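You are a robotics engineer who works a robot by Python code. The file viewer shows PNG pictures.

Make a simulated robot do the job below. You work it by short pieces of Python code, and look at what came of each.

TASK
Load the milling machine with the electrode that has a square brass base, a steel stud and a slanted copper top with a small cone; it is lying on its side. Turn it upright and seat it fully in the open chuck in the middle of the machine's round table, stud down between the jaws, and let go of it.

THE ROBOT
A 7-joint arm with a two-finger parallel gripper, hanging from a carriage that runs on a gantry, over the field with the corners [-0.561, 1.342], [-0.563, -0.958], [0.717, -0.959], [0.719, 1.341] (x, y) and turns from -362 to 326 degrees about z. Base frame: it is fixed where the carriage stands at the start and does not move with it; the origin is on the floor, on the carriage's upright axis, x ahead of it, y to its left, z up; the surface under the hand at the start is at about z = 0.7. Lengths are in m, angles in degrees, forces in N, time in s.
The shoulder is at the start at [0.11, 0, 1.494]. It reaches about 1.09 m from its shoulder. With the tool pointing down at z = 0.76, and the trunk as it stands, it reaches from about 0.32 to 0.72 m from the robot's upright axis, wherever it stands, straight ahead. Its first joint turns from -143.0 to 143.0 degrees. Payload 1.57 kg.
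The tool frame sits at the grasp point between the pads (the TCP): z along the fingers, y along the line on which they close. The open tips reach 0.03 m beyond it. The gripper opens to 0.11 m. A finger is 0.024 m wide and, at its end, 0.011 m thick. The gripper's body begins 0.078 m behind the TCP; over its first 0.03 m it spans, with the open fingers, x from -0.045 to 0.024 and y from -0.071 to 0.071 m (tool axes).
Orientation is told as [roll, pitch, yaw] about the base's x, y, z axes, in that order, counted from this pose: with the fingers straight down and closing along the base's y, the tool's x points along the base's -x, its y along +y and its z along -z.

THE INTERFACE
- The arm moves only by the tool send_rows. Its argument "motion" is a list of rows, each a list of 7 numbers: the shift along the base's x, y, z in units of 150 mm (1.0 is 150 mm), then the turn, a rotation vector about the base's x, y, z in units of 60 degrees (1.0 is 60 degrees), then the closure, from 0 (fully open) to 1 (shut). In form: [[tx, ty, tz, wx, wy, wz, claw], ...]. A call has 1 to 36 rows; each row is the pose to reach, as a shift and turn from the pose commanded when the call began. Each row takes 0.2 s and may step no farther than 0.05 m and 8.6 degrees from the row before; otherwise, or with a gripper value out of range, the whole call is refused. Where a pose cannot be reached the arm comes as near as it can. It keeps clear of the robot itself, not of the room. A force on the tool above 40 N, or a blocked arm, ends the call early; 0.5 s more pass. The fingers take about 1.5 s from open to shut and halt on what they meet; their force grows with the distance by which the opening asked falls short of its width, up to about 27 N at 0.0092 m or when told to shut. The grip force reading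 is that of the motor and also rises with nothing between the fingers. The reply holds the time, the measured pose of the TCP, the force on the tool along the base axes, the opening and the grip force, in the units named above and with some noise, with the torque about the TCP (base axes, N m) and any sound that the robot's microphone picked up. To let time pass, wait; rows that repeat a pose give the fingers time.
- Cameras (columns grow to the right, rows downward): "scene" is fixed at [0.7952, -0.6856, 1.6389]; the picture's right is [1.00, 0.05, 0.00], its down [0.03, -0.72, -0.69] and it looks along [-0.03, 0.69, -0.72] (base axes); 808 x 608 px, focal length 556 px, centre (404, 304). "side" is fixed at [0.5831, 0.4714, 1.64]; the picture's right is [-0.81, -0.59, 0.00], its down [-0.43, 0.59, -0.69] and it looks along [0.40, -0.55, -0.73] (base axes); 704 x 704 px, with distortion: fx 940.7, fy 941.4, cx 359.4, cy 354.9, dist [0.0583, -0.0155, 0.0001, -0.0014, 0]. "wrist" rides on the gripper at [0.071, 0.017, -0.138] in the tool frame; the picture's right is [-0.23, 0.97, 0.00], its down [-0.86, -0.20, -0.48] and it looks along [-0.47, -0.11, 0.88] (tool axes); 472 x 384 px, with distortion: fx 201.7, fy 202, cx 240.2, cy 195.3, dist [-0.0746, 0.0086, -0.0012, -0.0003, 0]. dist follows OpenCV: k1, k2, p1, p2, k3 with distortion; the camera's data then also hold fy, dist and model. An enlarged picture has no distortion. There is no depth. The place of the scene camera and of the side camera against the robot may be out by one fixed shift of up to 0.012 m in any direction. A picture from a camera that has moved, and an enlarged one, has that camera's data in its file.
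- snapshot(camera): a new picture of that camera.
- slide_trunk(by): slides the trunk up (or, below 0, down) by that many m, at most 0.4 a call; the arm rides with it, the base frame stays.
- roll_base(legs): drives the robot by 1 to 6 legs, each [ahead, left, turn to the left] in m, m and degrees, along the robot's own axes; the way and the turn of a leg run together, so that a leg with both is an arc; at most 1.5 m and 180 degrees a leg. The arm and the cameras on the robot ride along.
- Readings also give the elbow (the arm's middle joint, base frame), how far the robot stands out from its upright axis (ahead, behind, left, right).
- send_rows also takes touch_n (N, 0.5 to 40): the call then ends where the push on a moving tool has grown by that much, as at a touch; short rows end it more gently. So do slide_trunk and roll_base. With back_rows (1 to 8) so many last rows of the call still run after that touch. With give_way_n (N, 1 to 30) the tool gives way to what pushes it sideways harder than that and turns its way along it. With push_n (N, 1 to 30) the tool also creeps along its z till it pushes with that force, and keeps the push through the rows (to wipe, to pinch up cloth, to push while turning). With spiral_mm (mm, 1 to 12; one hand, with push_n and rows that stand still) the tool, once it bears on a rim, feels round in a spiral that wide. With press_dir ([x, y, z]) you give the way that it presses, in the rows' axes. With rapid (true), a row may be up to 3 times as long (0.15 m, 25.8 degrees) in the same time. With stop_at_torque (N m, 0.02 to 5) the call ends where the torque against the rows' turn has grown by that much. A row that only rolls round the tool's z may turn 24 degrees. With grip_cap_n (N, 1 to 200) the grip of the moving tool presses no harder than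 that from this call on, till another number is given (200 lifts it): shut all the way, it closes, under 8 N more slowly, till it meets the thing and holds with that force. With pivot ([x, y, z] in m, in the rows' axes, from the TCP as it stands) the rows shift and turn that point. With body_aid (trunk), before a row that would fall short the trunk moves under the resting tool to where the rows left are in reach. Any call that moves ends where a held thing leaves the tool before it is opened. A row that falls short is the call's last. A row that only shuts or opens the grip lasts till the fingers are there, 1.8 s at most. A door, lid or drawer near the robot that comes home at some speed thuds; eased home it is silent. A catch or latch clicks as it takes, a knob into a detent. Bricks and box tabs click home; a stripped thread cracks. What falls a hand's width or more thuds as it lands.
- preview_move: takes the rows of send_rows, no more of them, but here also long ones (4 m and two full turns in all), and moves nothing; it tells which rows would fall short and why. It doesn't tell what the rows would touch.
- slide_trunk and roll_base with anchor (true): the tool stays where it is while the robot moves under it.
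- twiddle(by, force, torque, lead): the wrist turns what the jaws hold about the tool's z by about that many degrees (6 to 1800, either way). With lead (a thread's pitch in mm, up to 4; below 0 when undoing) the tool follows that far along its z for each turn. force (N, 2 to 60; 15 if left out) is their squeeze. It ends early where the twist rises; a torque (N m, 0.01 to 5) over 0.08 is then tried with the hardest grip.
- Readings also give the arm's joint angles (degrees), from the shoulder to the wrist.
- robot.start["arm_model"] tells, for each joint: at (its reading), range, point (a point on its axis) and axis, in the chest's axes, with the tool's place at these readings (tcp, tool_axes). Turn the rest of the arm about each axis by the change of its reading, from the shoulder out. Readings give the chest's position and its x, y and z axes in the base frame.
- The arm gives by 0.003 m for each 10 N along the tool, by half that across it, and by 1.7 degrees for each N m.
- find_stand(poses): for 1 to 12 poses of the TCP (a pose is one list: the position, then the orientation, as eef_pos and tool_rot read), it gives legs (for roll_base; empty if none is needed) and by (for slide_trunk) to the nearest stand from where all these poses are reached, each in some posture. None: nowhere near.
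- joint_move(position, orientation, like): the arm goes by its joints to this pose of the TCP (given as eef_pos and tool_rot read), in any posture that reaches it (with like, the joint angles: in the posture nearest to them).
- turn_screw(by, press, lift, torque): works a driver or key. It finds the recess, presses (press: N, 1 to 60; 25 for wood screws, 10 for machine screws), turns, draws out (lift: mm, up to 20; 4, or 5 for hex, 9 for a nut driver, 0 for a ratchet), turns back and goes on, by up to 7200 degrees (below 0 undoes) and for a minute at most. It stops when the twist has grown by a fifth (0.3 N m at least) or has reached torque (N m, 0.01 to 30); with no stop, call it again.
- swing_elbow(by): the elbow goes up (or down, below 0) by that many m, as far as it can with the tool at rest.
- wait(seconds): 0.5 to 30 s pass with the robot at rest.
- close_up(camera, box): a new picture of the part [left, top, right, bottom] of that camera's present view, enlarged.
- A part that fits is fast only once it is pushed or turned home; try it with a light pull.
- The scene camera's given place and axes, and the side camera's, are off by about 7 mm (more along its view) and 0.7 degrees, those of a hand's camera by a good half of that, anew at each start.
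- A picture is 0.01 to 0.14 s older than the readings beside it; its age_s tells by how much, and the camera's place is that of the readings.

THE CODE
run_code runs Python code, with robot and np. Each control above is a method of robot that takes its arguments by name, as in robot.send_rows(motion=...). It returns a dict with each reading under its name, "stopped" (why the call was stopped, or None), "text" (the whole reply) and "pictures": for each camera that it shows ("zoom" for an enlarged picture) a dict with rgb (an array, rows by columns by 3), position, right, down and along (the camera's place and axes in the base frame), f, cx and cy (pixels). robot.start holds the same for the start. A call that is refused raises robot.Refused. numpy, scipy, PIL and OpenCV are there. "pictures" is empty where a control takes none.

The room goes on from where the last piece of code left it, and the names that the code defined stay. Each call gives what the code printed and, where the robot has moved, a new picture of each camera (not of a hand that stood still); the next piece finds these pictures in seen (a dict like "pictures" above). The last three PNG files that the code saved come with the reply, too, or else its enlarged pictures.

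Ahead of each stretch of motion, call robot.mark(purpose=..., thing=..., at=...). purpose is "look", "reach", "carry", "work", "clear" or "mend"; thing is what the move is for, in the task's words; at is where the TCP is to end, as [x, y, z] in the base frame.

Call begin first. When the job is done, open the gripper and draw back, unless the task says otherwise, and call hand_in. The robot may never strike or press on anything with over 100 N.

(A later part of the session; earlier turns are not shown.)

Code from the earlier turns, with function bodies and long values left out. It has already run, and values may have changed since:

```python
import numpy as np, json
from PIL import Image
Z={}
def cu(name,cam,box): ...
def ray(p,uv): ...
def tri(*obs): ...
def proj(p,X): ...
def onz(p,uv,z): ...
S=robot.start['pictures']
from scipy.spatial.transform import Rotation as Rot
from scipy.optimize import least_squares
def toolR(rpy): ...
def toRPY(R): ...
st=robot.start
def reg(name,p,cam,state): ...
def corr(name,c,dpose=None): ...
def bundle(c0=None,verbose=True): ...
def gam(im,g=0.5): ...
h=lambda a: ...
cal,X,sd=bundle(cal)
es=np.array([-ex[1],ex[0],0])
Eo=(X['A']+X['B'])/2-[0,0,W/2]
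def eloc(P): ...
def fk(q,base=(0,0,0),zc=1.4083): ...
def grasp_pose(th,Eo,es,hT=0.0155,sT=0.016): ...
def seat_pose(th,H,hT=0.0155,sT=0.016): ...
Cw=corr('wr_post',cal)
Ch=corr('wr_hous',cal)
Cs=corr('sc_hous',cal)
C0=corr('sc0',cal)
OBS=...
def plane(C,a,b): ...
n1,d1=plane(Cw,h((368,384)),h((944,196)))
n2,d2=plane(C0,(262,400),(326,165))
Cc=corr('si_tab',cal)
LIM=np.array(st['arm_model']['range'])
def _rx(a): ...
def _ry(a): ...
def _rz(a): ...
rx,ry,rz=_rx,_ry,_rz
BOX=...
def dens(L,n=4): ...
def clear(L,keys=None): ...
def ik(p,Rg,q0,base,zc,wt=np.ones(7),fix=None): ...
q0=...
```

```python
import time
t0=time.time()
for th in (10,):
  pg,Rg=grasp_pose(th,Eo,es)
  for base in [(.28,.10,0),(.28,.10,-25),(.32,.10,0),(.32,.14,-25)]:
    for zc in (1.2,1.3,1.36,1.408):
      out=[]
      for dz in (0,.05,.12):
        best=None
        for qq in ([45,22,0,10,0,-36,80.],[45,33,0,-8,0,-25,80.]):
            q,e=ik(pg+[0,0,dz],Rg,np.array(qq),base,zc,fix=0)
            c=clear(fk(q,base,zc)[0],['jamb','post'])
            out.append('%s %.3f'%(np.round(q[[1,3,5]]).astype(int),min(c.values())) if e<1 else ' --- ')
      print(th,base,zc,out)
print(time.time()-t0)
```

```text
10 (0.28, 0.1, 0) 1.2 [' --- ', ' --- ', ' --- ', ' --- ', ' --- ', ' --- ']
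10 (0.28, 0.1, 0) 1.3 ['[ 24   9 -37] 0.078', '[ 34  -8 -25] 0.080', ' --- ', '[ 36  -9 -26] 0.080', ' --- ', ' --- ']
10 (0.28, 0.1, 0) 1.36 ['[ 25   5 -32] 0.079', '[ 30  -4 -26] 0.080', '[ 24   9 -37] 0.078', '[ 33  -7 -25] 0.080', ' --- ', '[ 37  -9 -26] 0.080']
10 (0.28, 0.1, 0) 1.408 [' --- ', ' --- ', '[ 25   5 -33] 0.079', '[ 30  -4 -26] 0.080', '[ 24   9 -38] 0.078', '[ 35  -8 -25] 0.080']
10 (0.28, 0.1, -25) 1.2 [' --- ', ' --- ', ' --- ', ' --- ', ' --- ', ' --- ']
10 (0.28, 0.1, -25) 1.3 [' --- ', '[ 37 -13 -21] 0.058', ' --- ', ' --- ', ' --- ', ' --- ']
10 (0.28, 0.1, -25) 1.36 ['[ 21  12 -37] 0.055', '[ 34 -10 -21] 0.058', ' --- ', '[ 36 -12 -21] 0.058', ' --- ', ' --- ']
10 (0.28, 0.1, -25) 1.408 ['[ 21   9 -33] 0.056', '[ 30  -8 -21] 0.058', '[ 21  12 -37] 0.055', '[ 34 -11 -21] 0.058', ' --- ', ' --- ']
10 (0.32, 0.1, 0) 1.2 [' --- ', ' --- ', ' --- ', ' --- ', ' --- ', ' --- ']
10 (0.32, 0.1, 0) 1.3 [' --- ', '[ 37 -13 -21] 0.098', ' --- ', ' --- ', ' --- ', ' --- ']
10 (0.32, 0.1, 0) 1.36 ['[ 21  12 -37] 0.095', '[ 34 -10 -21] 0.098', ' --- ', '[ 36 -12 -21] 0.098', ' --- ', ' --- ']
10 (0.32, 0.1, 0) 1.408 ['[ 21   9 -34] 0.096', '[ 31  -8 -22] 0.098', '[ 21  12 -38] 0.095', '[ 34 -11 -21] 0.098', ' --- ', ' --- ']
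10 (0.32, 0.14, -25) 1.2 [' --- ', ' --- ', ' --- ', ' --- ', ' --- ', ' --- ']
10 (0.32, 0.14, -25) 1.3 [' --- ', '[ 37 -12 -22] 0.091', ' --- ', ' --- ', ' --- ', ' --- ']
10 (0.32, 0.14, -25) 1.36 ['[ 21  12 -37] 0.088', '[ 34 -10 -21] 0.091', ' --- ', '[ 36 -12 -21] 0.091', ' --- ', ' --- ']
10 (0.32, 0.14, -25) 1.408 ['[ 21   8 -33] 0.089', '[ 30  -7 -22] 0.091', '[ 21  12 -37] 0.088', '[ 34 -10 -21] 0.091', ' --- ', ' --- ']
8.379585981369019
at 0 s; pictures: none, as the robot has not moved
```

```python
reg('si0',S['side'],'side',st);Cs0=corr('si0',cal)
L,_=fk(st['arm_model']['at']);n=np.array([-.346,.938,0])
for i,uv in [(13,(321.5,187.5)),(12,(464.5,49))]:
    o,d=ray(Cs0,uv);s=np.linalg.lstsq(np.c_[d,-n],L[i]-o,rcond=None);print('half width',s[0][1],s[1])
o,d=ray(Cs0,(228,140));t=((L[13]+n*.03-o)@n)/(d@n);print('wheel r',np.linalg.norm(o+t*d-L[13]-n*.03))
print(proj(C0,L))
for x in (0.95,1.0,1.05,1.1,1.15,1.2):
    print(x,robot.find_stand(poses=[[x,0.1,1.1,0,0,0]])['text'].replace('\n',' '))
```

```text
half width 0.047774135674186056 [0.]
half width 0.051595978043322825 [0.]
wheel r 0.03554792829521056
[[-208.3267  -99.0971]
 [-150.0391  -11.2282]
 [ -83.6006   30.5578]
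 [ -20.1898   38.6092]
 [  21.8658   13.8392]
 [  64.2831  -10.9316]
 [ 107.1686  -35.7617]
 [ 150.3237  -61.3932]
 [ 193.8308  -87.8892]
 [ 237.7758 -115.3179]
 [ 282.2495 -143.7533]
 [ 324.0521 -170.4809]
 [ 373.976  -155.8275]
 [ 403.7344 -108.4549]
 [ 403.6842  -57.2665]
 [ 403.5661   63.1513]]
0.95 legs: [[0.225, 0.0, 0.0]] by: -0.1
1.0 legs: [[0.225, 0.0, 0.0]] by: -0.1
1.05 legs: [[0.3, 0.0, 0.0]] by: -0.1
1.1 legs: [[0.7139, -0.525, 0.0]] by: -0.1
1.15 legs: None by: None
1.2 legs: None by: None
at 0 s; pictures: scene, wrist, side
```

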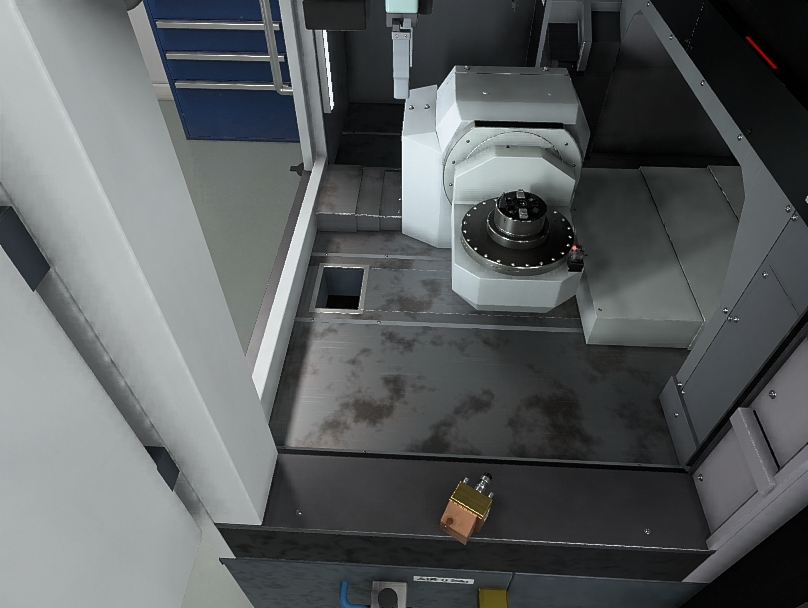

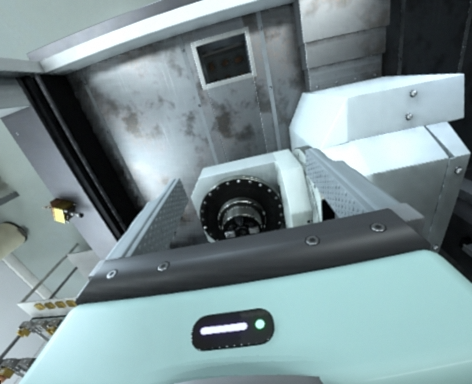

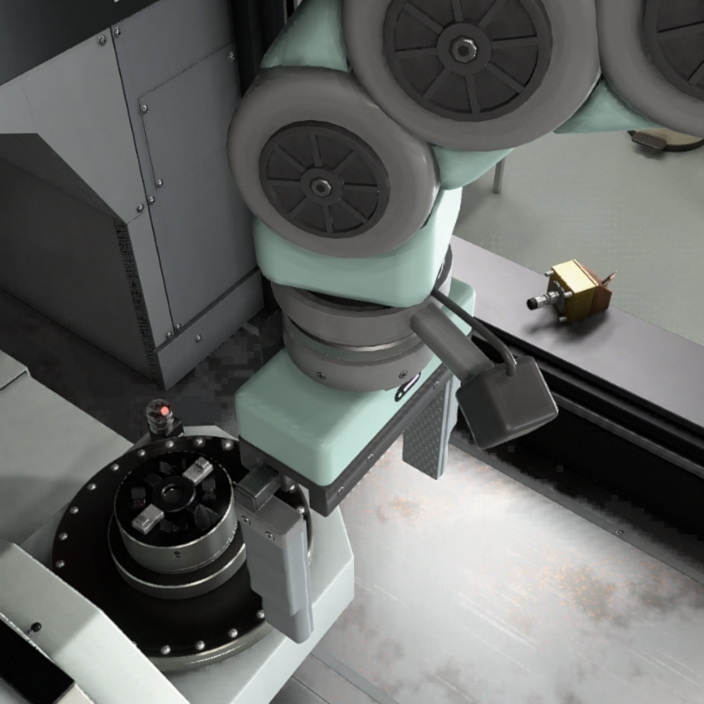

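```python
from scipy.spatial.transform import Slerp
from scipy.interpolate import CubicSpline, PchipInterpolator
def smooth(t): return t*t*(3-2*t)
def bez(Pc,t):
    from math import comb
    n=len(Pc)-1;t=np.atleast_1d(t)[:,None]
    return sum(comb(n,i)*t**i*(1-t)**(n-i)*np.array(Pc[i],float) for i in range(n+1))
def carry_path(pg,Rg,ph,Rh,n=30,lift=0.035):
    ps=[pg+[0,0,lift*k] for k in (0.25,0.65,1)];Rs=[Rg]*3
    p0=ps[-1];t=np.arange(1,n+1)/n
    Pn=bez([p0,p0+[0.01,0.06,0.07],p0+[0.05,0.25,0.13],ph+[-0.02,-0.16,0.02],ph+[0,-0.03,0.01],ph],t)
    sl=Slerp([0,1],Rot.from_matrix([Rg,Rh]))
    u=np.clip(t/0.93,0,1);u=0.5*u+0.5*smooth(u)
    return ps+list(Pn),Rs+list(sl(u).as_matrix())
def simulate(ps,Rs,q,base,zc,show=4):
    for i,(p,Rr) in enumerate(zip(ps,Rs)):
        q,e=ik(p,Rr,q,base,zc)
        L,_=fk(q,base,zc);c=clear(L);k=min(c,key=c.get)
        if i%show==0 or e>1 or i==len(ps)-1: print(i,p,np.round(q),'e%.1f'%e,k,'%.3f'%c[k],'jamb %.3f'%c['jamb'])
    return q
th=10;base=(.30,.12,0)
pg,Rg=grasp_pose(th,Eo,es);psn,Rs_=seat_pose(th,X['hole'])
for zc in (1.35,):
    q,e=ik(pg,Rg,np.array([45,22,0,10,0,-36,80.]),base,zc,fix=5);print(zc,q,e,clear(fk(q,base,zc)[0]))
    ps,Rs=carry_path(pg,Rg,psn+[0,0,.062],Rs_)
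    q=simulate(ps+[psn],Rs+[Rs_],q,base,zc,3)
    print(fk(q,base,zc)[0])
```

```text
1.35 [ 43.3046  25.1423   4.9979   4.7805  11.8406 -32.8402  68.4791] 0.0007895058227799394 {'jamb': np.float64(0.10939938385639014), 'post': np.float64(0.12320999922061365), 'sill': np.float64(0.3529591981143024), 'ledge': np.float64(0.20871997459881286), 'cover': np.float64(0.4848625449847519), 'hous': np.float64(0.474046204894183), 'cheek': np.float64(0.4806966997668193), 'table': np.float64(0.39590990183371094), 'wall': np.float64(0.3560013559041014), 'jamb2': np.float64(0.40112342240263166)}
0 [ 0.8691 -0.3551  0.8881] [ 43.  25.   5.   6.  12. -34.  69.] e0.0 jamb 0.109 jamb 0.109
3 [ 0.8711 -0.3437  0.9259] [ 43.  23.   5.  11.  14. -38.  71.] e0.0 jamb 0.108 jamb 0.108
6 [ 0.8801 -0.296   0.9592] [ 13.  18.  28.  15.  43. -39.  72.] e0.0 jamb 0.119 jamb 0.119
9 [ 0.892  -0.2345  0.9903] [ 17.  14.  31.  23.  61. -39.  85.] e0.0 jamb 0.075 jamb 0.075
12 [ 0.9051 -0.1659  1.0183] [ 23.  12.  30.  30.  65. -38.  92.] e0.0 jamb 0.062 jamb 0.062
15 [ 0.9182 -0.0952  1.0423] [ 24.  10.  30.  36.  63. -37.  95.] e0.0 jamb 0.068 jamb 0.068
16 [ 0.9224 -0.0719  1.0493] [ 22.  10.  36.  37.  68. -34.  99.] e2.0 jamb 0.064 jamb 0.064
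17 [ 0.9265 -0.0489  1.0556] [ 19.  10.  36.  37.  65. -33.  96.] e16.4 jamb 0.074 jamb 0.074
18 [ 0.9305 -0.0263  1.0614] [ 16.  10.  36.  37.  60. -33.  93.] e28.9 jamb 0.086 jamb 0.086
19 [ 0.9343 -0.0042  1.0665] [ 12.   9.  36.  37.  55. -32.  90.] e39.2 jamb 0.098 jamb 0.098
20 [0.9379 0.0172 1.071 ] [  9.   8.  36.  37.  48. -31.  88.] e47.0 jamb 0.109 jamb 0.109
21 [0.9414 0.038  1.0748] [ -7.   6. -29.  37. -58. -24.  -7.] e32.6 cover 0.187 jamb 0.303
22 [0.9446 0.058  1.0779] [-10.   4. -24.  37. -50. -24.  -3.] e33.7 sill 0.182 jamb 0.304
23 [0.9476 0.0771 1.0804] [-12.   3. -19.  37. -43. -24.  -0.] e32.8 sill 0.157 jamb 0.305
24 [0.9504 0.0952 1.0822] [-13.   2. -16.  37. -37. -24.   2.] e30.3 sill 0.138 jamb 0.305
25 [0.9529 0.1122 1.0834] [-13.   1. -13.  37. -32. -23.   2.] e26.8 sill 0.125 jamb 0.306
26 [0.9552 0.1281 1.084 ] [-14.   0. -11.  37. -28. -22.   2.] e22.6 sill 0.117 jamb 0.306
27 [0.9572 0.1427 1.084 ] [-14.  -0.  -9.  37. -24. -22.   2.] e18.2 sill 0.111 jamb 0.306
28 [0.9589 0.1559 1.0835] [-14.  -1.  -8.  37. -21. -21.   1.] e13.6 sill 0.107 jamb 0.306
29 [0.9602 0.1675 1.0826] [-14.  -1.  -7.  37. -19. -21.  -1.] e9.3 sill 0.104 jamb 0.306
30 [0.9612 0.1775 1.0813] [-14.  -1.  -6.  37. -17. -21.  -2.] e5.4 sill 0.103 jamb 0.306
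31 [0.9618 0.1856 1.0798] [-16.  -1.  -7.  37. -19. -21.  -2.] e2.8 sill 0.104 jamb 0.306
33 [0.962  0.1916 1.0162] [-15.  -3.  -8.  35. -20. -16.  -1.] e0.0 sill 0.095 jamb 0.306
[[0.41   0.12   1.435 ]
 [0.41   0.12   1.35  ]
 [0.407  0.1192 1.2851]
 [0.4011 0.1176 1.2204]
 [0.3921 0.1152 1.156 ]
 [0.3809 0.1219 1.0924]
 [0.3675 0.1376 1.0307]
 [0.3918 0.1599 0.9747]
 [0.4451 0.1809 0.944 ]
 [0.5086 0.1934 0.9495]
 [0.5601 0.1928 0.9892]
 [0.6076 0.1923 1.0258]
 [0.6679 0.1919 1.05  ]
 [0.7326 0.1916 1.0566]
 [0.7917 0.1916 1.0462]
 [0.962  0.1916 1.0162]]
at 0 s; pictures: none, as the robot has not moved
```

```python
for z in (1.3,1.4,1.5):
    print(z,robot.find_stand(poses=[[1.05,0.1,z,0,0,0],[1.05,0.1,z-.1,0,0,0]])['text'].replace('\n',' '))
qg,e=ik(pg,Rg,np.array([45,22,0,10,0,-36,80.]),base,1.35,fix=5)
for zc in (1.52,1.58):
    p0=pg+[0,0,zc-1.35];ph=psn+[0,0,.062]
    n=24;t=np.arange(1,n+1)/n
    Pn=bez([p0,p0+[0.05,0.12,0.0],ph+[-0.0,-0.2,0.01],ph],t);sl=Slerp([0,1],Rot.from_matrix([Rg,Rs_]))
    print('rows',zc)
    q=simulate(list(Pn)+[psn],list(sl(t).as_matrix())+[Rs_],qg,base,zc,3)
    qh,e=ik(ph,Rs_,np.array([-12,2,0,25,-10,-8,0.]),base,zc,fix=0);print('joint',qh,e)
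    for u in np.linspace(0,1,9):
        L,Rt=fk(qg+(qh-qg)*u,base,zc);c=clear(L);k=min(c,key=c.get);print(L[-1],toRPY(Rt),k,'%.3f'%c[k])
```

```text
1.3 legs: [[0.7139, -0.525, 0.0]] by: 0.1
1.4 legs: [[0.7139, -0.525, 0.0]] by: 0.2
1.5 legs: None by: None
rows 1.52
0 [ 0.8753 -0.3396  1.0495] [ 43.  21.   4.  11.  13. -36.  69.] e0.0 jamb 0.109 jamb 0.109
3 [ 0.8933 -0.2868  1.0522] [ 40.  14.   4.  21.  13. -38.  66.] e0.0 jamb 0.124 jamb 0.124
6 [ 0.9102 -0.2262  1.0571] [ 34.  10.   5.  27.  12. -37.  62.] e0.0 jamb 0.146 jamb 0.146
9 [ 0.9253 -0.1592  1.0632] [ 26.   5.   7.  31.  11. -34.  58.] e0.0 jamb 0.170 jamb 0.170
12 [ 0.9384 -0.0874  1.0696] [ 17.   2.  10.  33.   8. -30.  58.] e0.0 jamb 0.191 jamb 0.191
15 [ 0.9491 -0.0123  1.0751] [  5.  -1.  13.  33.   1. -25.  59.] e0.0 jamb 0.208 jamb 0.208
18 [0.9568 0.0644 1.0789] [ -7.  -3.  15.  32. -11. -21.  61.] e0.0 jamb 0.213 jamb 0.213
21 [0.9612 0.1412 1.0797] [-20.  -4.  14.  31. -26. -17.  62.] e0.0 cheek 0.184 jamb 0.219
24 [0.962  0.1916 1.0162] [-25.  -4.   7.  25. -54. -10.  70.] e0.0 cheek 0.126 jamb 0.261
joint [-15.5913  -3.6734  -0.0111  29.1808 -31.9851  -9.9927  31.1627] 0.004749487441990605
[ 0.8691 -0.3551  1.0493] [   0.0001    9.9999 -120.1742] jamb 0.109
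[ 0.9246 -0.3285  1.0006] [   6.7425   -0.4231 -107.1476] jamb 0.147
[ 0.9774 -0.2842  0.9678] [ 12.1914 -11.2789 -94.3776] jamb 0.183
[ 1.0219 -0.2222  0.9508] [ 16.5076 -22.4367 -81.8655] jamb 0.215
[ 1.052  -0.145   0.9492] [ 19.7575 -33.8208 -69.588 ] table 0.216
[ 1.0626 -0.0579  0.9623] [ 21.834  -45.3909 -57.3962] table 0.159
[1.0507 0.032  0.9891] [ 22.2109 -57.1116 -44.7407] table 0.146
[1.0164 0.1173 1.0283] [ 18.861  -68.8787 -29.5597] table 0.157
[0.962  0.1916 1.0782] [  0.     -79.9996   0.0007] cheek 0.151
rows 1.58
0 [ 0.8753 -0.3396  1.1092] [ 43.  21.   4.  11.  13. -36.  69.] e0.0 jamb 0.109 jamb 0.109
3 [ 0.8933 -0.2868  1.1077] [ 40.  14.   4.  21.  13. -38.  66.] e0.0 jamb 0.124 jamb 0.124
6 [ 0.9102 -0.2262  1.1047] [ 34.   9.   5.  26.  12. -36.  61.] e0.0 jamb 0.147 jamb 0.147
9 [ 0.9253 -0.1592  1.1007] [ 25.   5.   7.  30.  11. -33.  58.] e0.0 jamb 0.171 jamb 0.171
12 [ 0.9384 -0.0874  1.0959] [ 15.   1.   9.  31.   6. -27.  58.] e0.0 jamb 0.196 jamb 0.196
15 [ 0.9491 -0.0123  1.0907] [  3.  -2.  11.  31.  -4. -22.  59.] e0.0 jamb 0.220 jamb 0.220
18 [0.9568 0.0644 1.0856] [ -9.  -4.  10.  30. -20. -17.  60.] e0.0 table 0.230 jamb 0.241
21 [0.9612 0.1412 1.0809] [-17.  -4.   6.  27. -39. -12.  59.] e0.0 cheek 0.185 jamb 0.267
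24 [0.962  0.1916 1.0162] [-29.  -3.   7.  21. -79.  -9.  98.] e0.0 cheek 0.126 jamb 0.264
joint [-15.5063  -3.2313  -0.0212  25.5589 -50.7104  -6.6289  51.6888] 0.01233084635326045
[ 0.8691 -0.3551  1.1093] [   0.0001    9.9999 -120.1742] jamb 0.109
[ 0.9134 -0.3368  1.0529] [   5.4854   -2.0695 -110.0481] jamb 0.147
[ 0.9585 -0.3034  1.0148] [ 10.4482 -14.0252 -99.4287] jamb 0.183
[ 1.0004 -0.2521  0.994 ] [ 14.8544 -25.8089 -88.3795] jamb 0.215
[ 1.033  -0.1824  0.9887] [ 18.6083 -37.3906 -76.8835] jamb 0.243
[ 1.0496 -0.0969  0.9969] [ 21.4451 -48.7543 -64.7349] table 0.193
[ 1.0448 -0.0011  1.0162] [ 22.6131 -59.8682 -51.2118] table 0.166
[1.0157 0.0977 1.0442] [ 19.575  -70.5841 -33.7655] table 0.168
[0.962  0.1916 1.0782] [  0.0002 -79.9984   0.0011] cheek 0.151
at 0 s; pictures: scene, wrist, side
```

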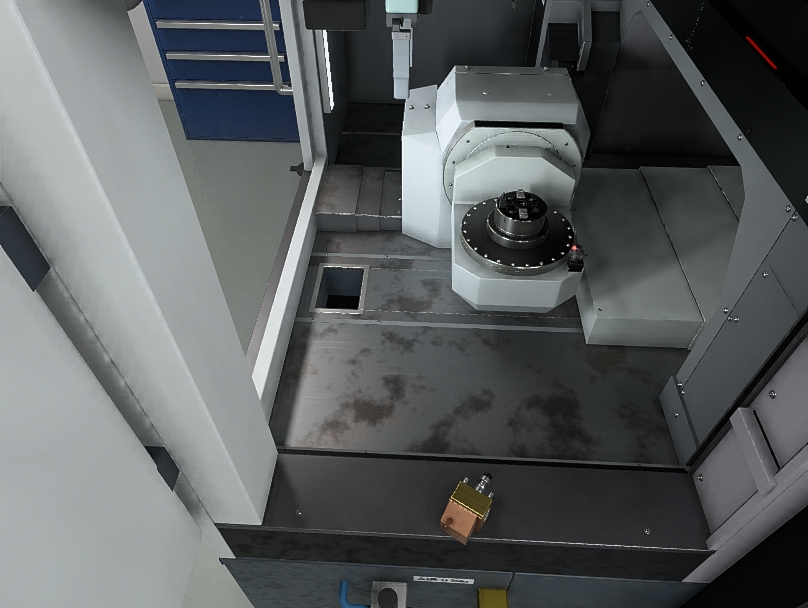

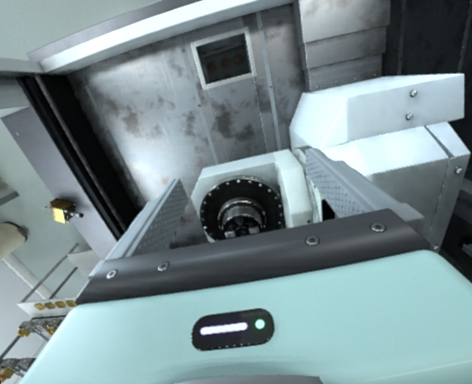

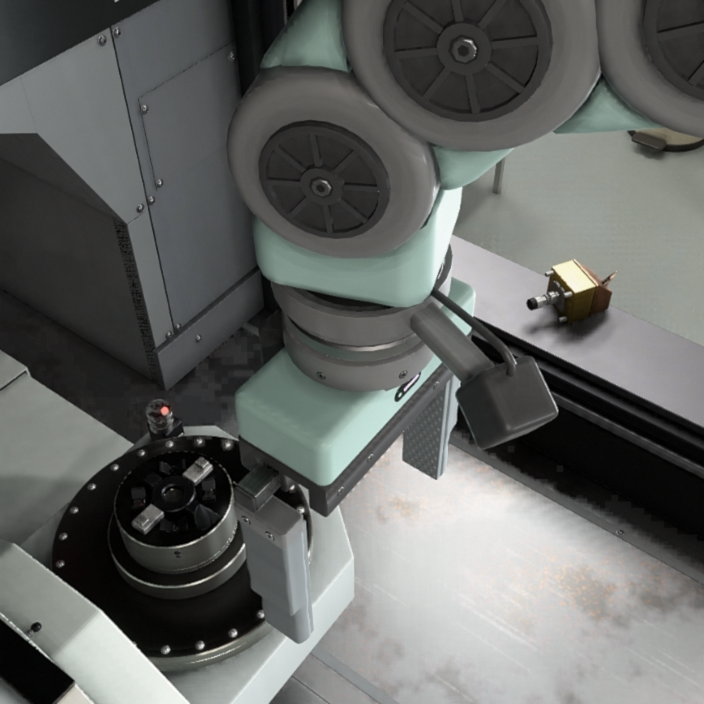

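```python
def fs(*poses): return robot.find_stand(poses=[list(map(float,p)) for p in poses])['text'].replace('\n',' ')
for x,y in ((1.05,0.1),(1.03,0.1),(0.97,0.1),(1.03,0.0)):
  for z in (1.1,1.2,1.3,1.4):
    print(x,y,z,fs([x,y,z,0,0,0]))
```

```text
1.05 0.1 1.1 legs: [[0.3, 0.0, 0.0]] by: -0.1
1.05 0.1 1.2 legs: [[0.675, -0.525, 0.0]] by: 0.0
1.05 0.1 1.3 legs: [[0.675, -0.525, 0.0]] by: 0.1
1.05 0.1 1.4 legs: [[0.675, -0.525, 0.0]] by: 0.2
1.03 0.1 1.1 legs: [[0.3, 0.0, 0.0]] by: -0.1
1.03 0.1 1.2 legs: [[0.675, -0.525, 0.0]] by: 0.0
1.03 0.1 1.3 legs: [[0.675, -0.525, 0.0]] by: 0.1
1.03 0.1 1.4 legs: [[0.675, -0.525, 0.0]] by: 0.2
0.97 0.1 1.1 legs: [[0.225, 0.0, 0.0]] by: -0.1
0.97 0.1 1.2 legs: [[0.675, -0.525, 0.0]] by: 0.0
0.97 0.1 1.3 legs: [[0.225, 0.0, 0.0], [0.0, 0.0, 60.0]] by: 0.2
0.97 0.1 1.4 legs: [[0.225, 0.0, 0.0], [0.0, 0.0, 60.0]] by: 0.2
1.03 0.0 1.1 legs: [[0.3, 0.0, 0.0]] by: -0.1
1.03 0.0 1.2 legs: [[0.675, -0.6, 0.0]] by: 0.0
1.03 0.0 1.3 legs: [[0.675, -0.6, 0.0]] by: 0.1
1.03 0.0 1.4 legs: [[0.675, -0.6, 0.0]] by: 0.2
at 0 s; pictures: scene, wrist, side
```

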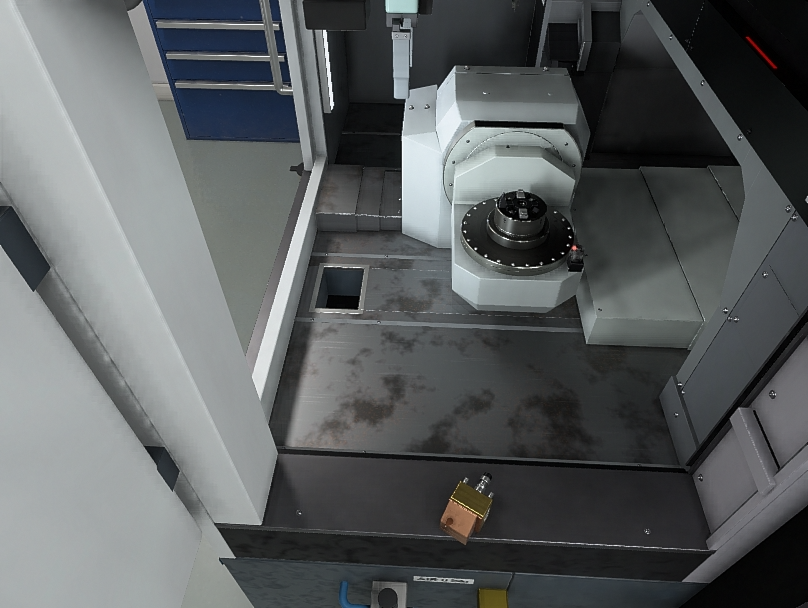

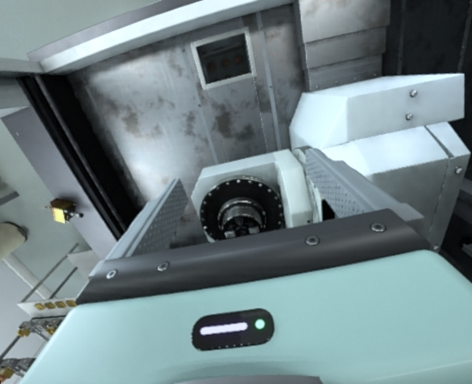

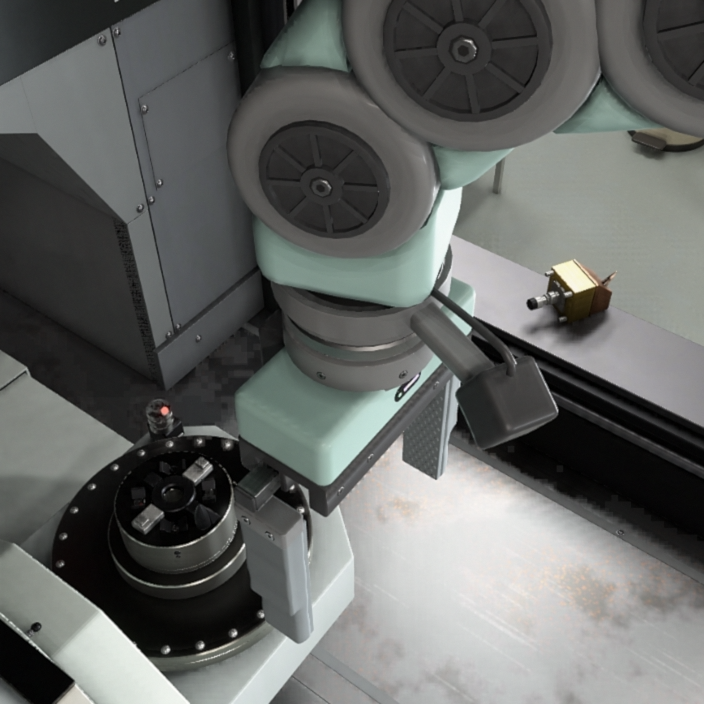

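```python
t0=time.time()
for by in (-.3,-.2,-.1,0,.1,.2):
    print('by',by)
    for bx in (0.075,0.15,0.225,0.3,0.375):
        print('   want x',bx,fs([bx+0.745,0.1,1.21+by,0,0,0],[bx+0.765,0.1,0.97+by,0,0,0]))
print(time.time()-t0)
```

```text
by -0.3
   want x 0.075 legs: [[0.15, -0.075, 0.0]] by: -0.3
   want x 0.15 legs: [[0.225, -0.075, 0.0]] by: -0.3
   want x 0.225 legs: [[0.3, -0.075, 0.0]] by: -0.3
   want x 0.3 legs: [[0.3, 0.075, 0.0]] by: -0.3
   want x 0.375 legs: [[0.7139, -0.525, 0.0], [0.0, 0.0, 15.0]] by: -0.3
by -0.2
   want x 0.075 legs: [[0.15, -0.075, 0.0]] by: -0.2
   want x 0.15 legs: [[0.225, -0.075, 0.0]] by: -0.2
   want x 0.225 legs: [[0.3, -0.075, 0.0]] by: -0.2
   want x 0.3 legs: [[0.3, 0.075, 0.0]] by: -0.2
   want x 0.375 legs: None by: None
by -0.1
   want x 0.075 legs: [[0.15, -0.075, 0.0]] by: -0.1
   want x 0.15 legs: [[0.225, -0.075, 0.0]] by: -0.1
   want x 0.225 legs: [[0.3, -0.075, 0.0]] by: -0.1
   want x 0.3 legs: [[0.3, 0.075, 0.0]] by: -0.1
   want x 0.375 legs: None by: None
by 0
   want x 0.075 legs: [[0.075, 0.075, 0.0]] by: 0.0
   want x 0.15 legs: None by: None
   want x 0.225 legs: [[0.7139, -0.525, 0.0]] by: 0.0
   want x 0.3 legs: [[0.7139, -0.525, 0.0]] by: 0.0
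   want x 0.375 legs: None by: None
by 0.1
   want x 0.075 legs: [[0.075, 0.075, 0.0]] by: 0.1
   want x 0.15 legs: [[0.15, 0.075, 0.0]] by: 0.2
   want x 0.225 legs: [[0.7139, -0.525, 0.0]] by: 0.1
   want x 0.3 legs: [[0.7139, -0.525, 0.0]] by: 0.1
   want x 0.375 legs: None by: None
by 0.2
   want x 0.075 legs: [[0.15, -0.075, 0.0]] by: 0.2
   want x 0.15 legs: [[0.15, 0.075, 0.0]] by: 0.2
   want x 0.225 legs: [[0.7139, -0.525, 0.0]] by: 0.2
   want x 0.3 legs: [[0.7139, -0.525, 0.0]] by: 0.2
   want x 0.375 legs: None by: None
9.220060348510742
at 0 s; pictures: scene, wrist, side
```

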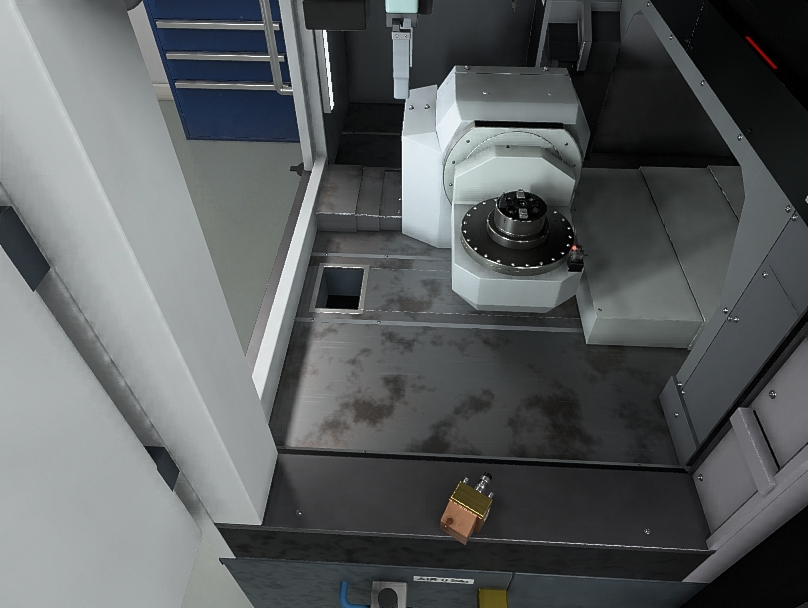

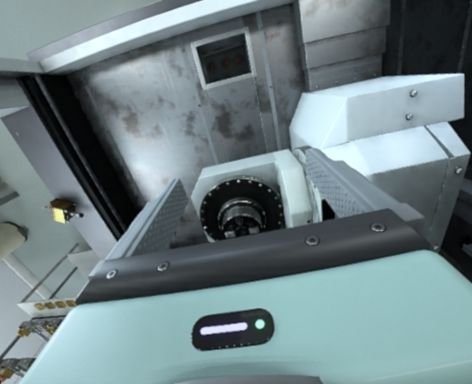

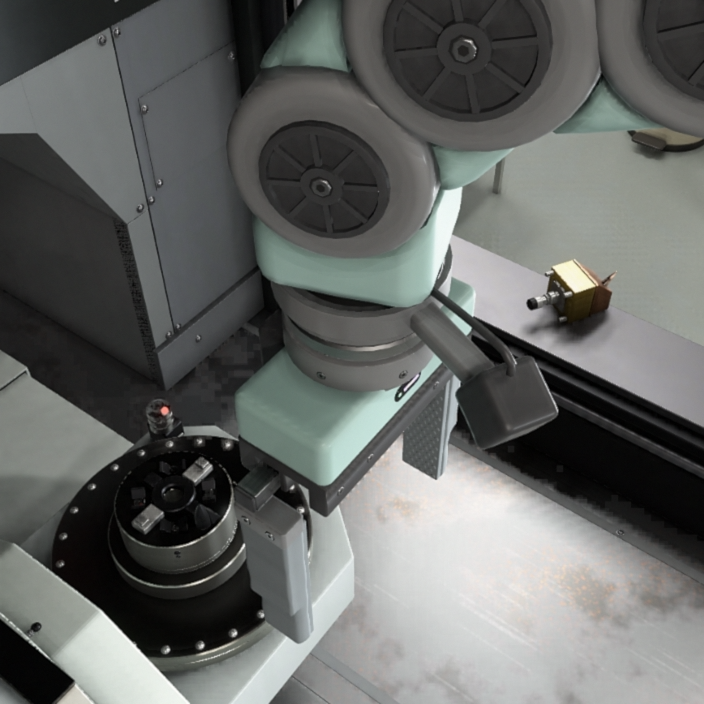

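```python
def okstand(bx,by_,hd,dz,r=0.692):
    a=np.radians(hd);sh=np.array([bx+.11*np.cos(a),by_+.11*np.sin(a)])
    poses=[]
    for b in (0,115,-115):
        c=a+np.radians(b);poses.append([sh[0]+r*np.cos(c),sh[1]+r*np.sin(c),1.4083+dz-0.233-0.1,0,0,np.degrees(c)])
    return fs(*poses)
t0=time.time()
for a in [(0.3,0.15,0,-.1),(0.3,0.15,-15,-.1),(0.3,0.15,-30,-.1),(0.3,0.15,-45,-.1),(0.3,0.15,15,-.1),(0.3,0.15,0,0),(0.225,0.15,0,0),(0.15,0.15,0,0),(0.15,0.15,0,.1),(0.075,0.3,15,-.1)]:
    print(a,okstand(*a))
print(time.time()-t0)
```

```text
(0.3, 0.15, 0, -0.1) legs: [[0.3, 0.15, 0.0]] by: -0.2
(0.3, 0.15, -15, -0.1) legs: [[0.3, 0.15, 0.0], [0.0, 0.0, -15.0]] by: -0.2
(0.3, 0.15, -30, -0.1) legs: [[0.3, 0.15, 0.0], [0.0, 0.0, -30.0]] by: -0.2
(0.3, 0.15, -45, -0.1) legs: None by: None
(0.3, 0.15, 15, -0.1) legs: [[0.3, 0.15, 0.0], [0.0, 0.0, 15.0]] by: -0.2
(0.3, 0.15, 0, 0) legs: [[0.3, 0.15, 0.0]] by: -0.1
(0.225, 0.15, 0, 0) legs: [[0.225, 0.15, 0.0]] by: -0.1
(0.15, 0.15, 0, 0) legs: [[0.15, 0.15, 0.0]] by: -0.1
(0.15, 0.15, 0, 0.1) legs: None by: None
(0.075, 0.3, 15, -0.1) legs: [[0.075, 0.3, 0.0], [0.0, 0.0, 15.0]] by: -0.2
2.4642574787139893
at 0 s; pictures: scene, wrist, side
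```

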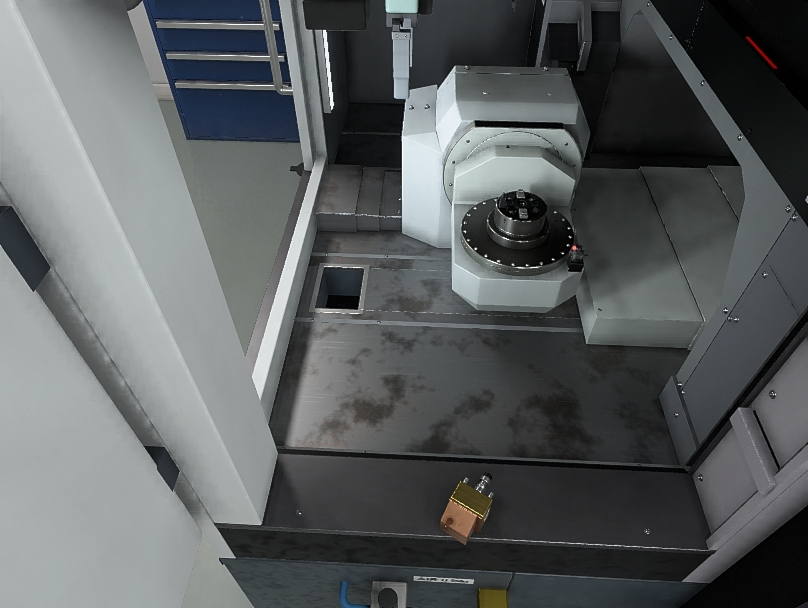

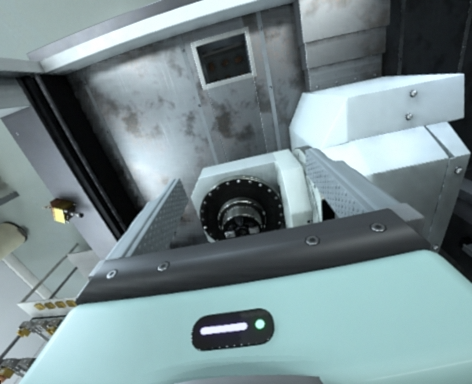

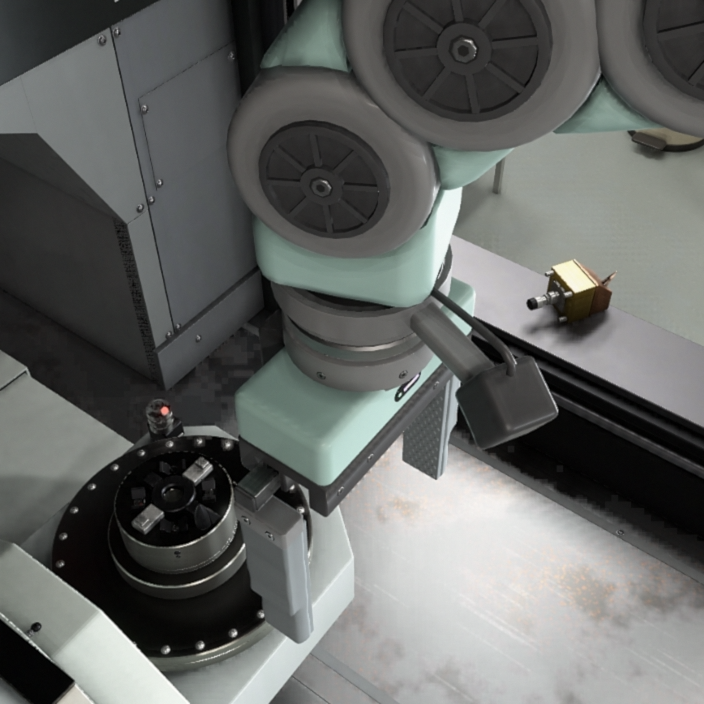

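```python
for a in [(0.3,0.15,-15,0),(0.3,0.15,-30,0),(0.3,0.15,-45,0),(0.225,0.15,-45,0),(0.3,0.225,-30,0),(0.15,0.225,15,0),(0.075,0.225,15,0)]:
    print(a,okstand(*a))
th=12
pg,Rg=grasp_pose(th,Eo,es);psn,Rs_=seat_pose(th,X['hole'])
zc=1.4083-0.1
for base in [(.30,.15,-20),(.30,.165,-25),(.295,.17,-25),(.30,.18,-30)]:
    print(base,'tcp after roll',fk(st['arm_model']['at'],base,zc)[0][-1])
    for q3 in (0,6,12):
      for dz in (0,0.065):
        q,e=ik(pg-dz*Rg[:,2],Rg,np.array([25,24,0,8,0,-36,80.]),base,zc,fix=q3)
        print('  ',q3,dz,np.round(q,1),'e%.1f'%e,'%.3f'%min(clear(fk(q,base,zc)[0],['jamb','post']).values()))
```

```text
(0.3, 0.15, -15, 0) legs: [[0.3, 0.15, 0.0], [0.0, 0.0, -15.0]] by: -0.1
(0.3, 0.15, -30, 0) legs: [[0.3, 0.15, 0.0], [0.0, 0.0, -30.0]] by: -0.1
(0.3, 0.15, -45, 0) legs: None by: None
(0.225, 0.15, -45, 0) legs: None by: None
(0.3, 0.225, -30, 0) legs: [[0.3, 0.225, 0.0], [0.0, 0.0, -30.0]] by: -0.1
(0.15, 0.225, 15, 0) legs: [[0.15, 0.225, 0.0], [0.0, 0.0, 15.0]] by: -0.1
(0.075, 0.225, 15, 0) legs: [[0.075, 0.225, 0.0], [0.0, 0.0, 15.0]] by: -0.1
(0.3, 0.15, -20) tcp after roll [1.0849 0.1216 1.1304]
   0 0 [ 30.9  24.8  -0.    7.5  11.8 -36.1  72.6] e0.0 0.083
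   0 0.065 [ 32.1  26.3   0.    8.4  12.4 -38.8  73.2] e0.0 0.076
   6 0 [ 22.3  25.1   6.    6.9  14.7 -35.9  70.1] e0.0 0.100
   6 0.065 [ 23.6  26.6   6.    7.9  14.5 -38.7  70.5] e0.0 0.095
   12 0 [ 13.2  26.8  12.    3.8  14.8 -33.9  65.5] e0.0 0.121
   12 0.065 [ 14.6  27.9  12.    5.5  14.1 -37.2  66.2] e0.0 0.116
(0.3, 0.165, -25) tcp after roll [1.0794 0.0683 1.1304]
   0 0 [ 25.9  26.3  -0.    5.   11.5 -34.3  71.5] e0.0 0.084
   0 0.065 [ 27.1  27.6  -0.    6.2  12.  -37.3  72.1] e0.0 0.077
   6 0 [ 17.1  27.    6.    3.9  13.1 -33.7  68.2] e0.0 0.104
   6 0.065 [ 18.4  28.    6.    5.5  12.9 -36.9  68.9] e0.0 0.098
   12 0 [ 10.6  28.8  10.3   0.8  12.1 -31.6  64.4] e1.6 0.120
   12 0.065 [ 10.3  30.9  11.3   0.9   9.8 -33.7  63.8] e0.6 0.118
(0.295, 0.17, -25) tcp after roll [1.0744 0.0733 1.1304]
   0 0 [ 25.6  28.9   0.1   0.7  11.3 -31.1  69.7] e1.8 0.085
   0 0.065 [ 26.9  30.1   0.    2.   11.4 -34.2  70.4] e0.0 0.078
   6 0 [ 18.7  28.9   4.8   0.7  11.6 -31.3  67.3] e2.7 0.101
   6 0.065 [ 18.8  30.8   5.5   0.8  10.6 -33.5  66.9] e0.9 0.098
   12 0 [ 13.7  28.9   8.2   0.7  11.9 -31.4  65.6] e4.8 0.112
   12 0.065 [ 13.7  30.9   9.    0.8  10.2 -33.5  65.1] e3.4 0.109
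(0.3, 0.18, -30) tcp after roll [1.068  0.0157 1.1304]
   0 0 [ 20.7  28.9   0.1   0.7  11.2 -31.1  69.6] e2.4 0.086
   0 0.065 [ 21.9  30.8   0.    0.7  11.3 -33.3  69.7] e0.3 0.079
   6 0 [ 14.   28.9   4.6   0.7  11.6 -31.3  67.3] e3.2 0.101
   6 0.065 [ 14.2  30.8   5.3   0.8  10.6 -33.4  66.9] e1.4 0.098
   12 0 [  9.1  28.9   7.9   0.7  11.9 -31.3  65.6] e5.2 0.112
   12 0.065 [  9.1  30.9   8.7   0.8  10.2 -33.5  65.1] e3.8 0.109
at 0 s; pictures: scene, wrist, side
```

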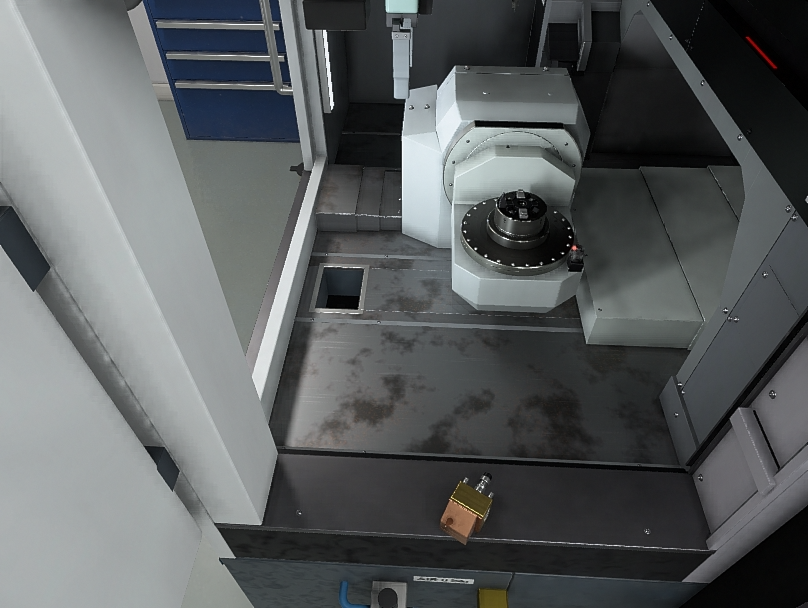

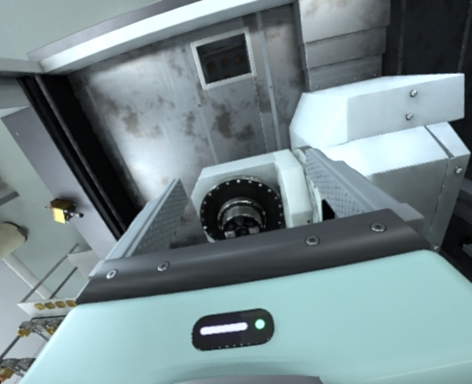

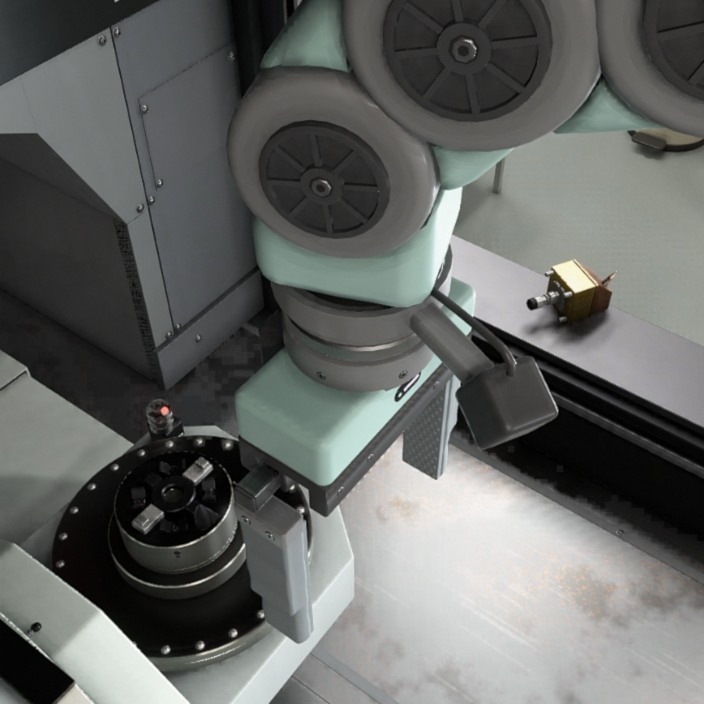

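```python
def show(r):
    print({k:r[k] for k in ('stopped','time_s','eef_pos','tool_rot','force','ft_torque','opening','gripper_force','joint angles','robot x, y, heading','chest position') if k in r})
    extra=[l for l in r['text'].split('\n') if ':' not in l or l.split(':')[0] not in st]
    if extra: print('  >>',extra)
def arc_leg(cur,tgt):
    a=np.radians(cur[2]);d=rz(-a)[:2,:2]@(np.array(tgt[:2])-cur[:2]);t=np.radians(tgt[2]-cur[2])
    V=np.eye(2) if abs(t)<1e-6 else np.array([[np.sin(t),-(1-np.cos(t))],[1-np.cos(t),np.sin(t)]])/t
    v=np.linalg.solve(V,d);return [float(v[0]),float(v[1]),float(tgt[2]-cur[2])]
th=10
pg,Rg=grasp_pose(th,Eo,es)
robot.mark(purpose='reach',thing='electrode',at=[float(v) for v in pg])
r=robot.slide_trunk(by=-0.10);show(r)
leg=arc_leg(np.array(r['robot x, y, heading']),(.298,.16,-25));print(leg)
if not r['stopped']:
    r=robot.roll_base(legs=[leg]);show(r)
```

```text
{'stopped': None, 'time_s': 1.8, 'eef_pos': [0.7486, 0.2429, 1.13], 'tool_rot': [0.0, 0.1, 0.0], 'force': [0.0, 0.3, 0.2], 'ft_torque': [0.02, -0.01, 0.01], 'opening': 0.11, 'gripper_force': 0.0, 'joint angles': [-22.4, 37.0, 1.0, 0.6, -0.8, -37.7, 20.1], 'robot x, y, heading': [-0.0022, -0.0009, -0.1], 'chest position': [0.0003, 0.001, 1.3097]}
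[0.2601071068100375, 0.22404543624976286, -24.9]
{'stopped': None, 'time_s': 4.1, 'eef_pos': [1.0781, 0.0616, 1.1306], 'tool_rot': [-0.1, 0.1, -25.1], 'force': [0.0, 0.2, 0.3], 'ft_torque': [0.02, -0.03, -0.01], 'opening': 0.11, 'gripper_force': 0.1, 'joint angles': [-22.4, 37.0, 1.0, 0.6, -0.8, -37.7, 20.1], 'robot x, y, heading': [0.2967, 0.1604, -25.5], 'chest position': [0.2987, 0.1613, 1.3095]}
at 4 s; pictures: scene, wrist, side
```

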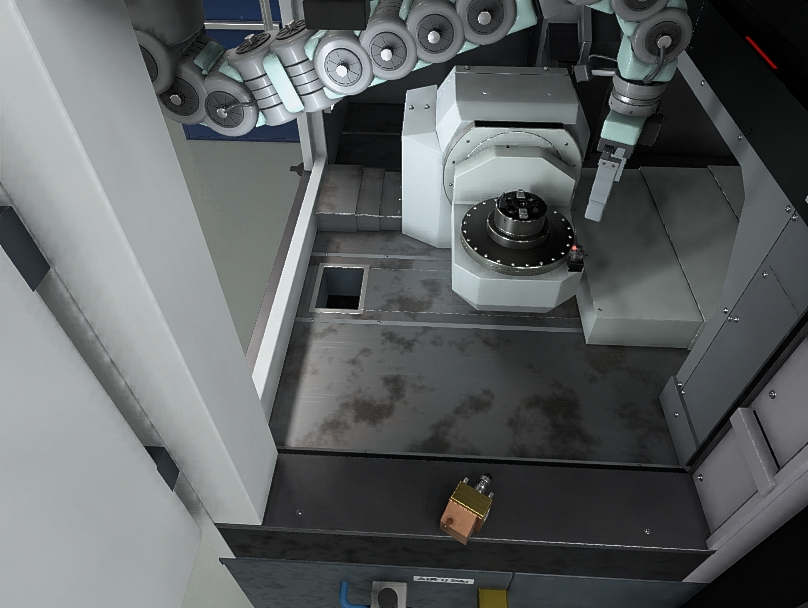

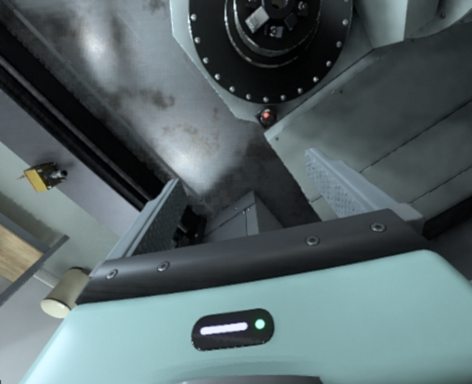

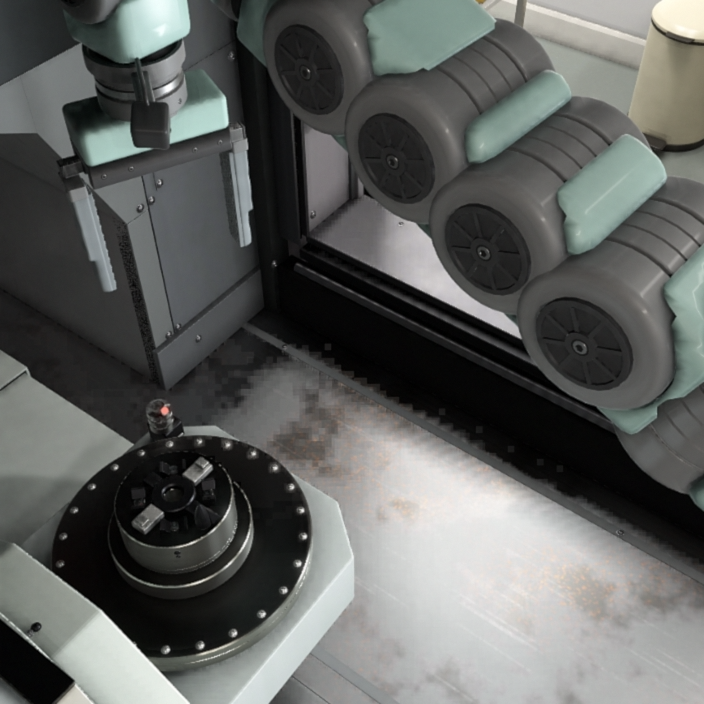

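```python
st1=r
def zoom(n,cam,box,state,s=1,g=1.0,save=True):
    rr=robot.close_up(camera=cam,box=box);Z[n]=rr['pictures']['zoom'];reg(n,Z[n],cam,state)
    im=gam(Z[n]['rgb'],g)
    if save: Image.fromarray(im).resize((im.shape[1]*s,im.shape[0]*s),Image.LANCZOS).save(n+'.png')
zoom('sc1_f','scene',[550,130,670,230],st1)
zoom('si1_f','side',[55,105,265,315],st1)
zoom('wr1_t','wrist',[180,0,360,135],st1,2)
print(st1['chest axes'])
```

```text
[[0.9051, -0.4251, -0.0001], [0.4251, 0.9051, 0.0], [0.0001, 0.0, 1.0]]
at 4 s; pictures: sc1_f.png, si1_f.png, wr1_t.png
```

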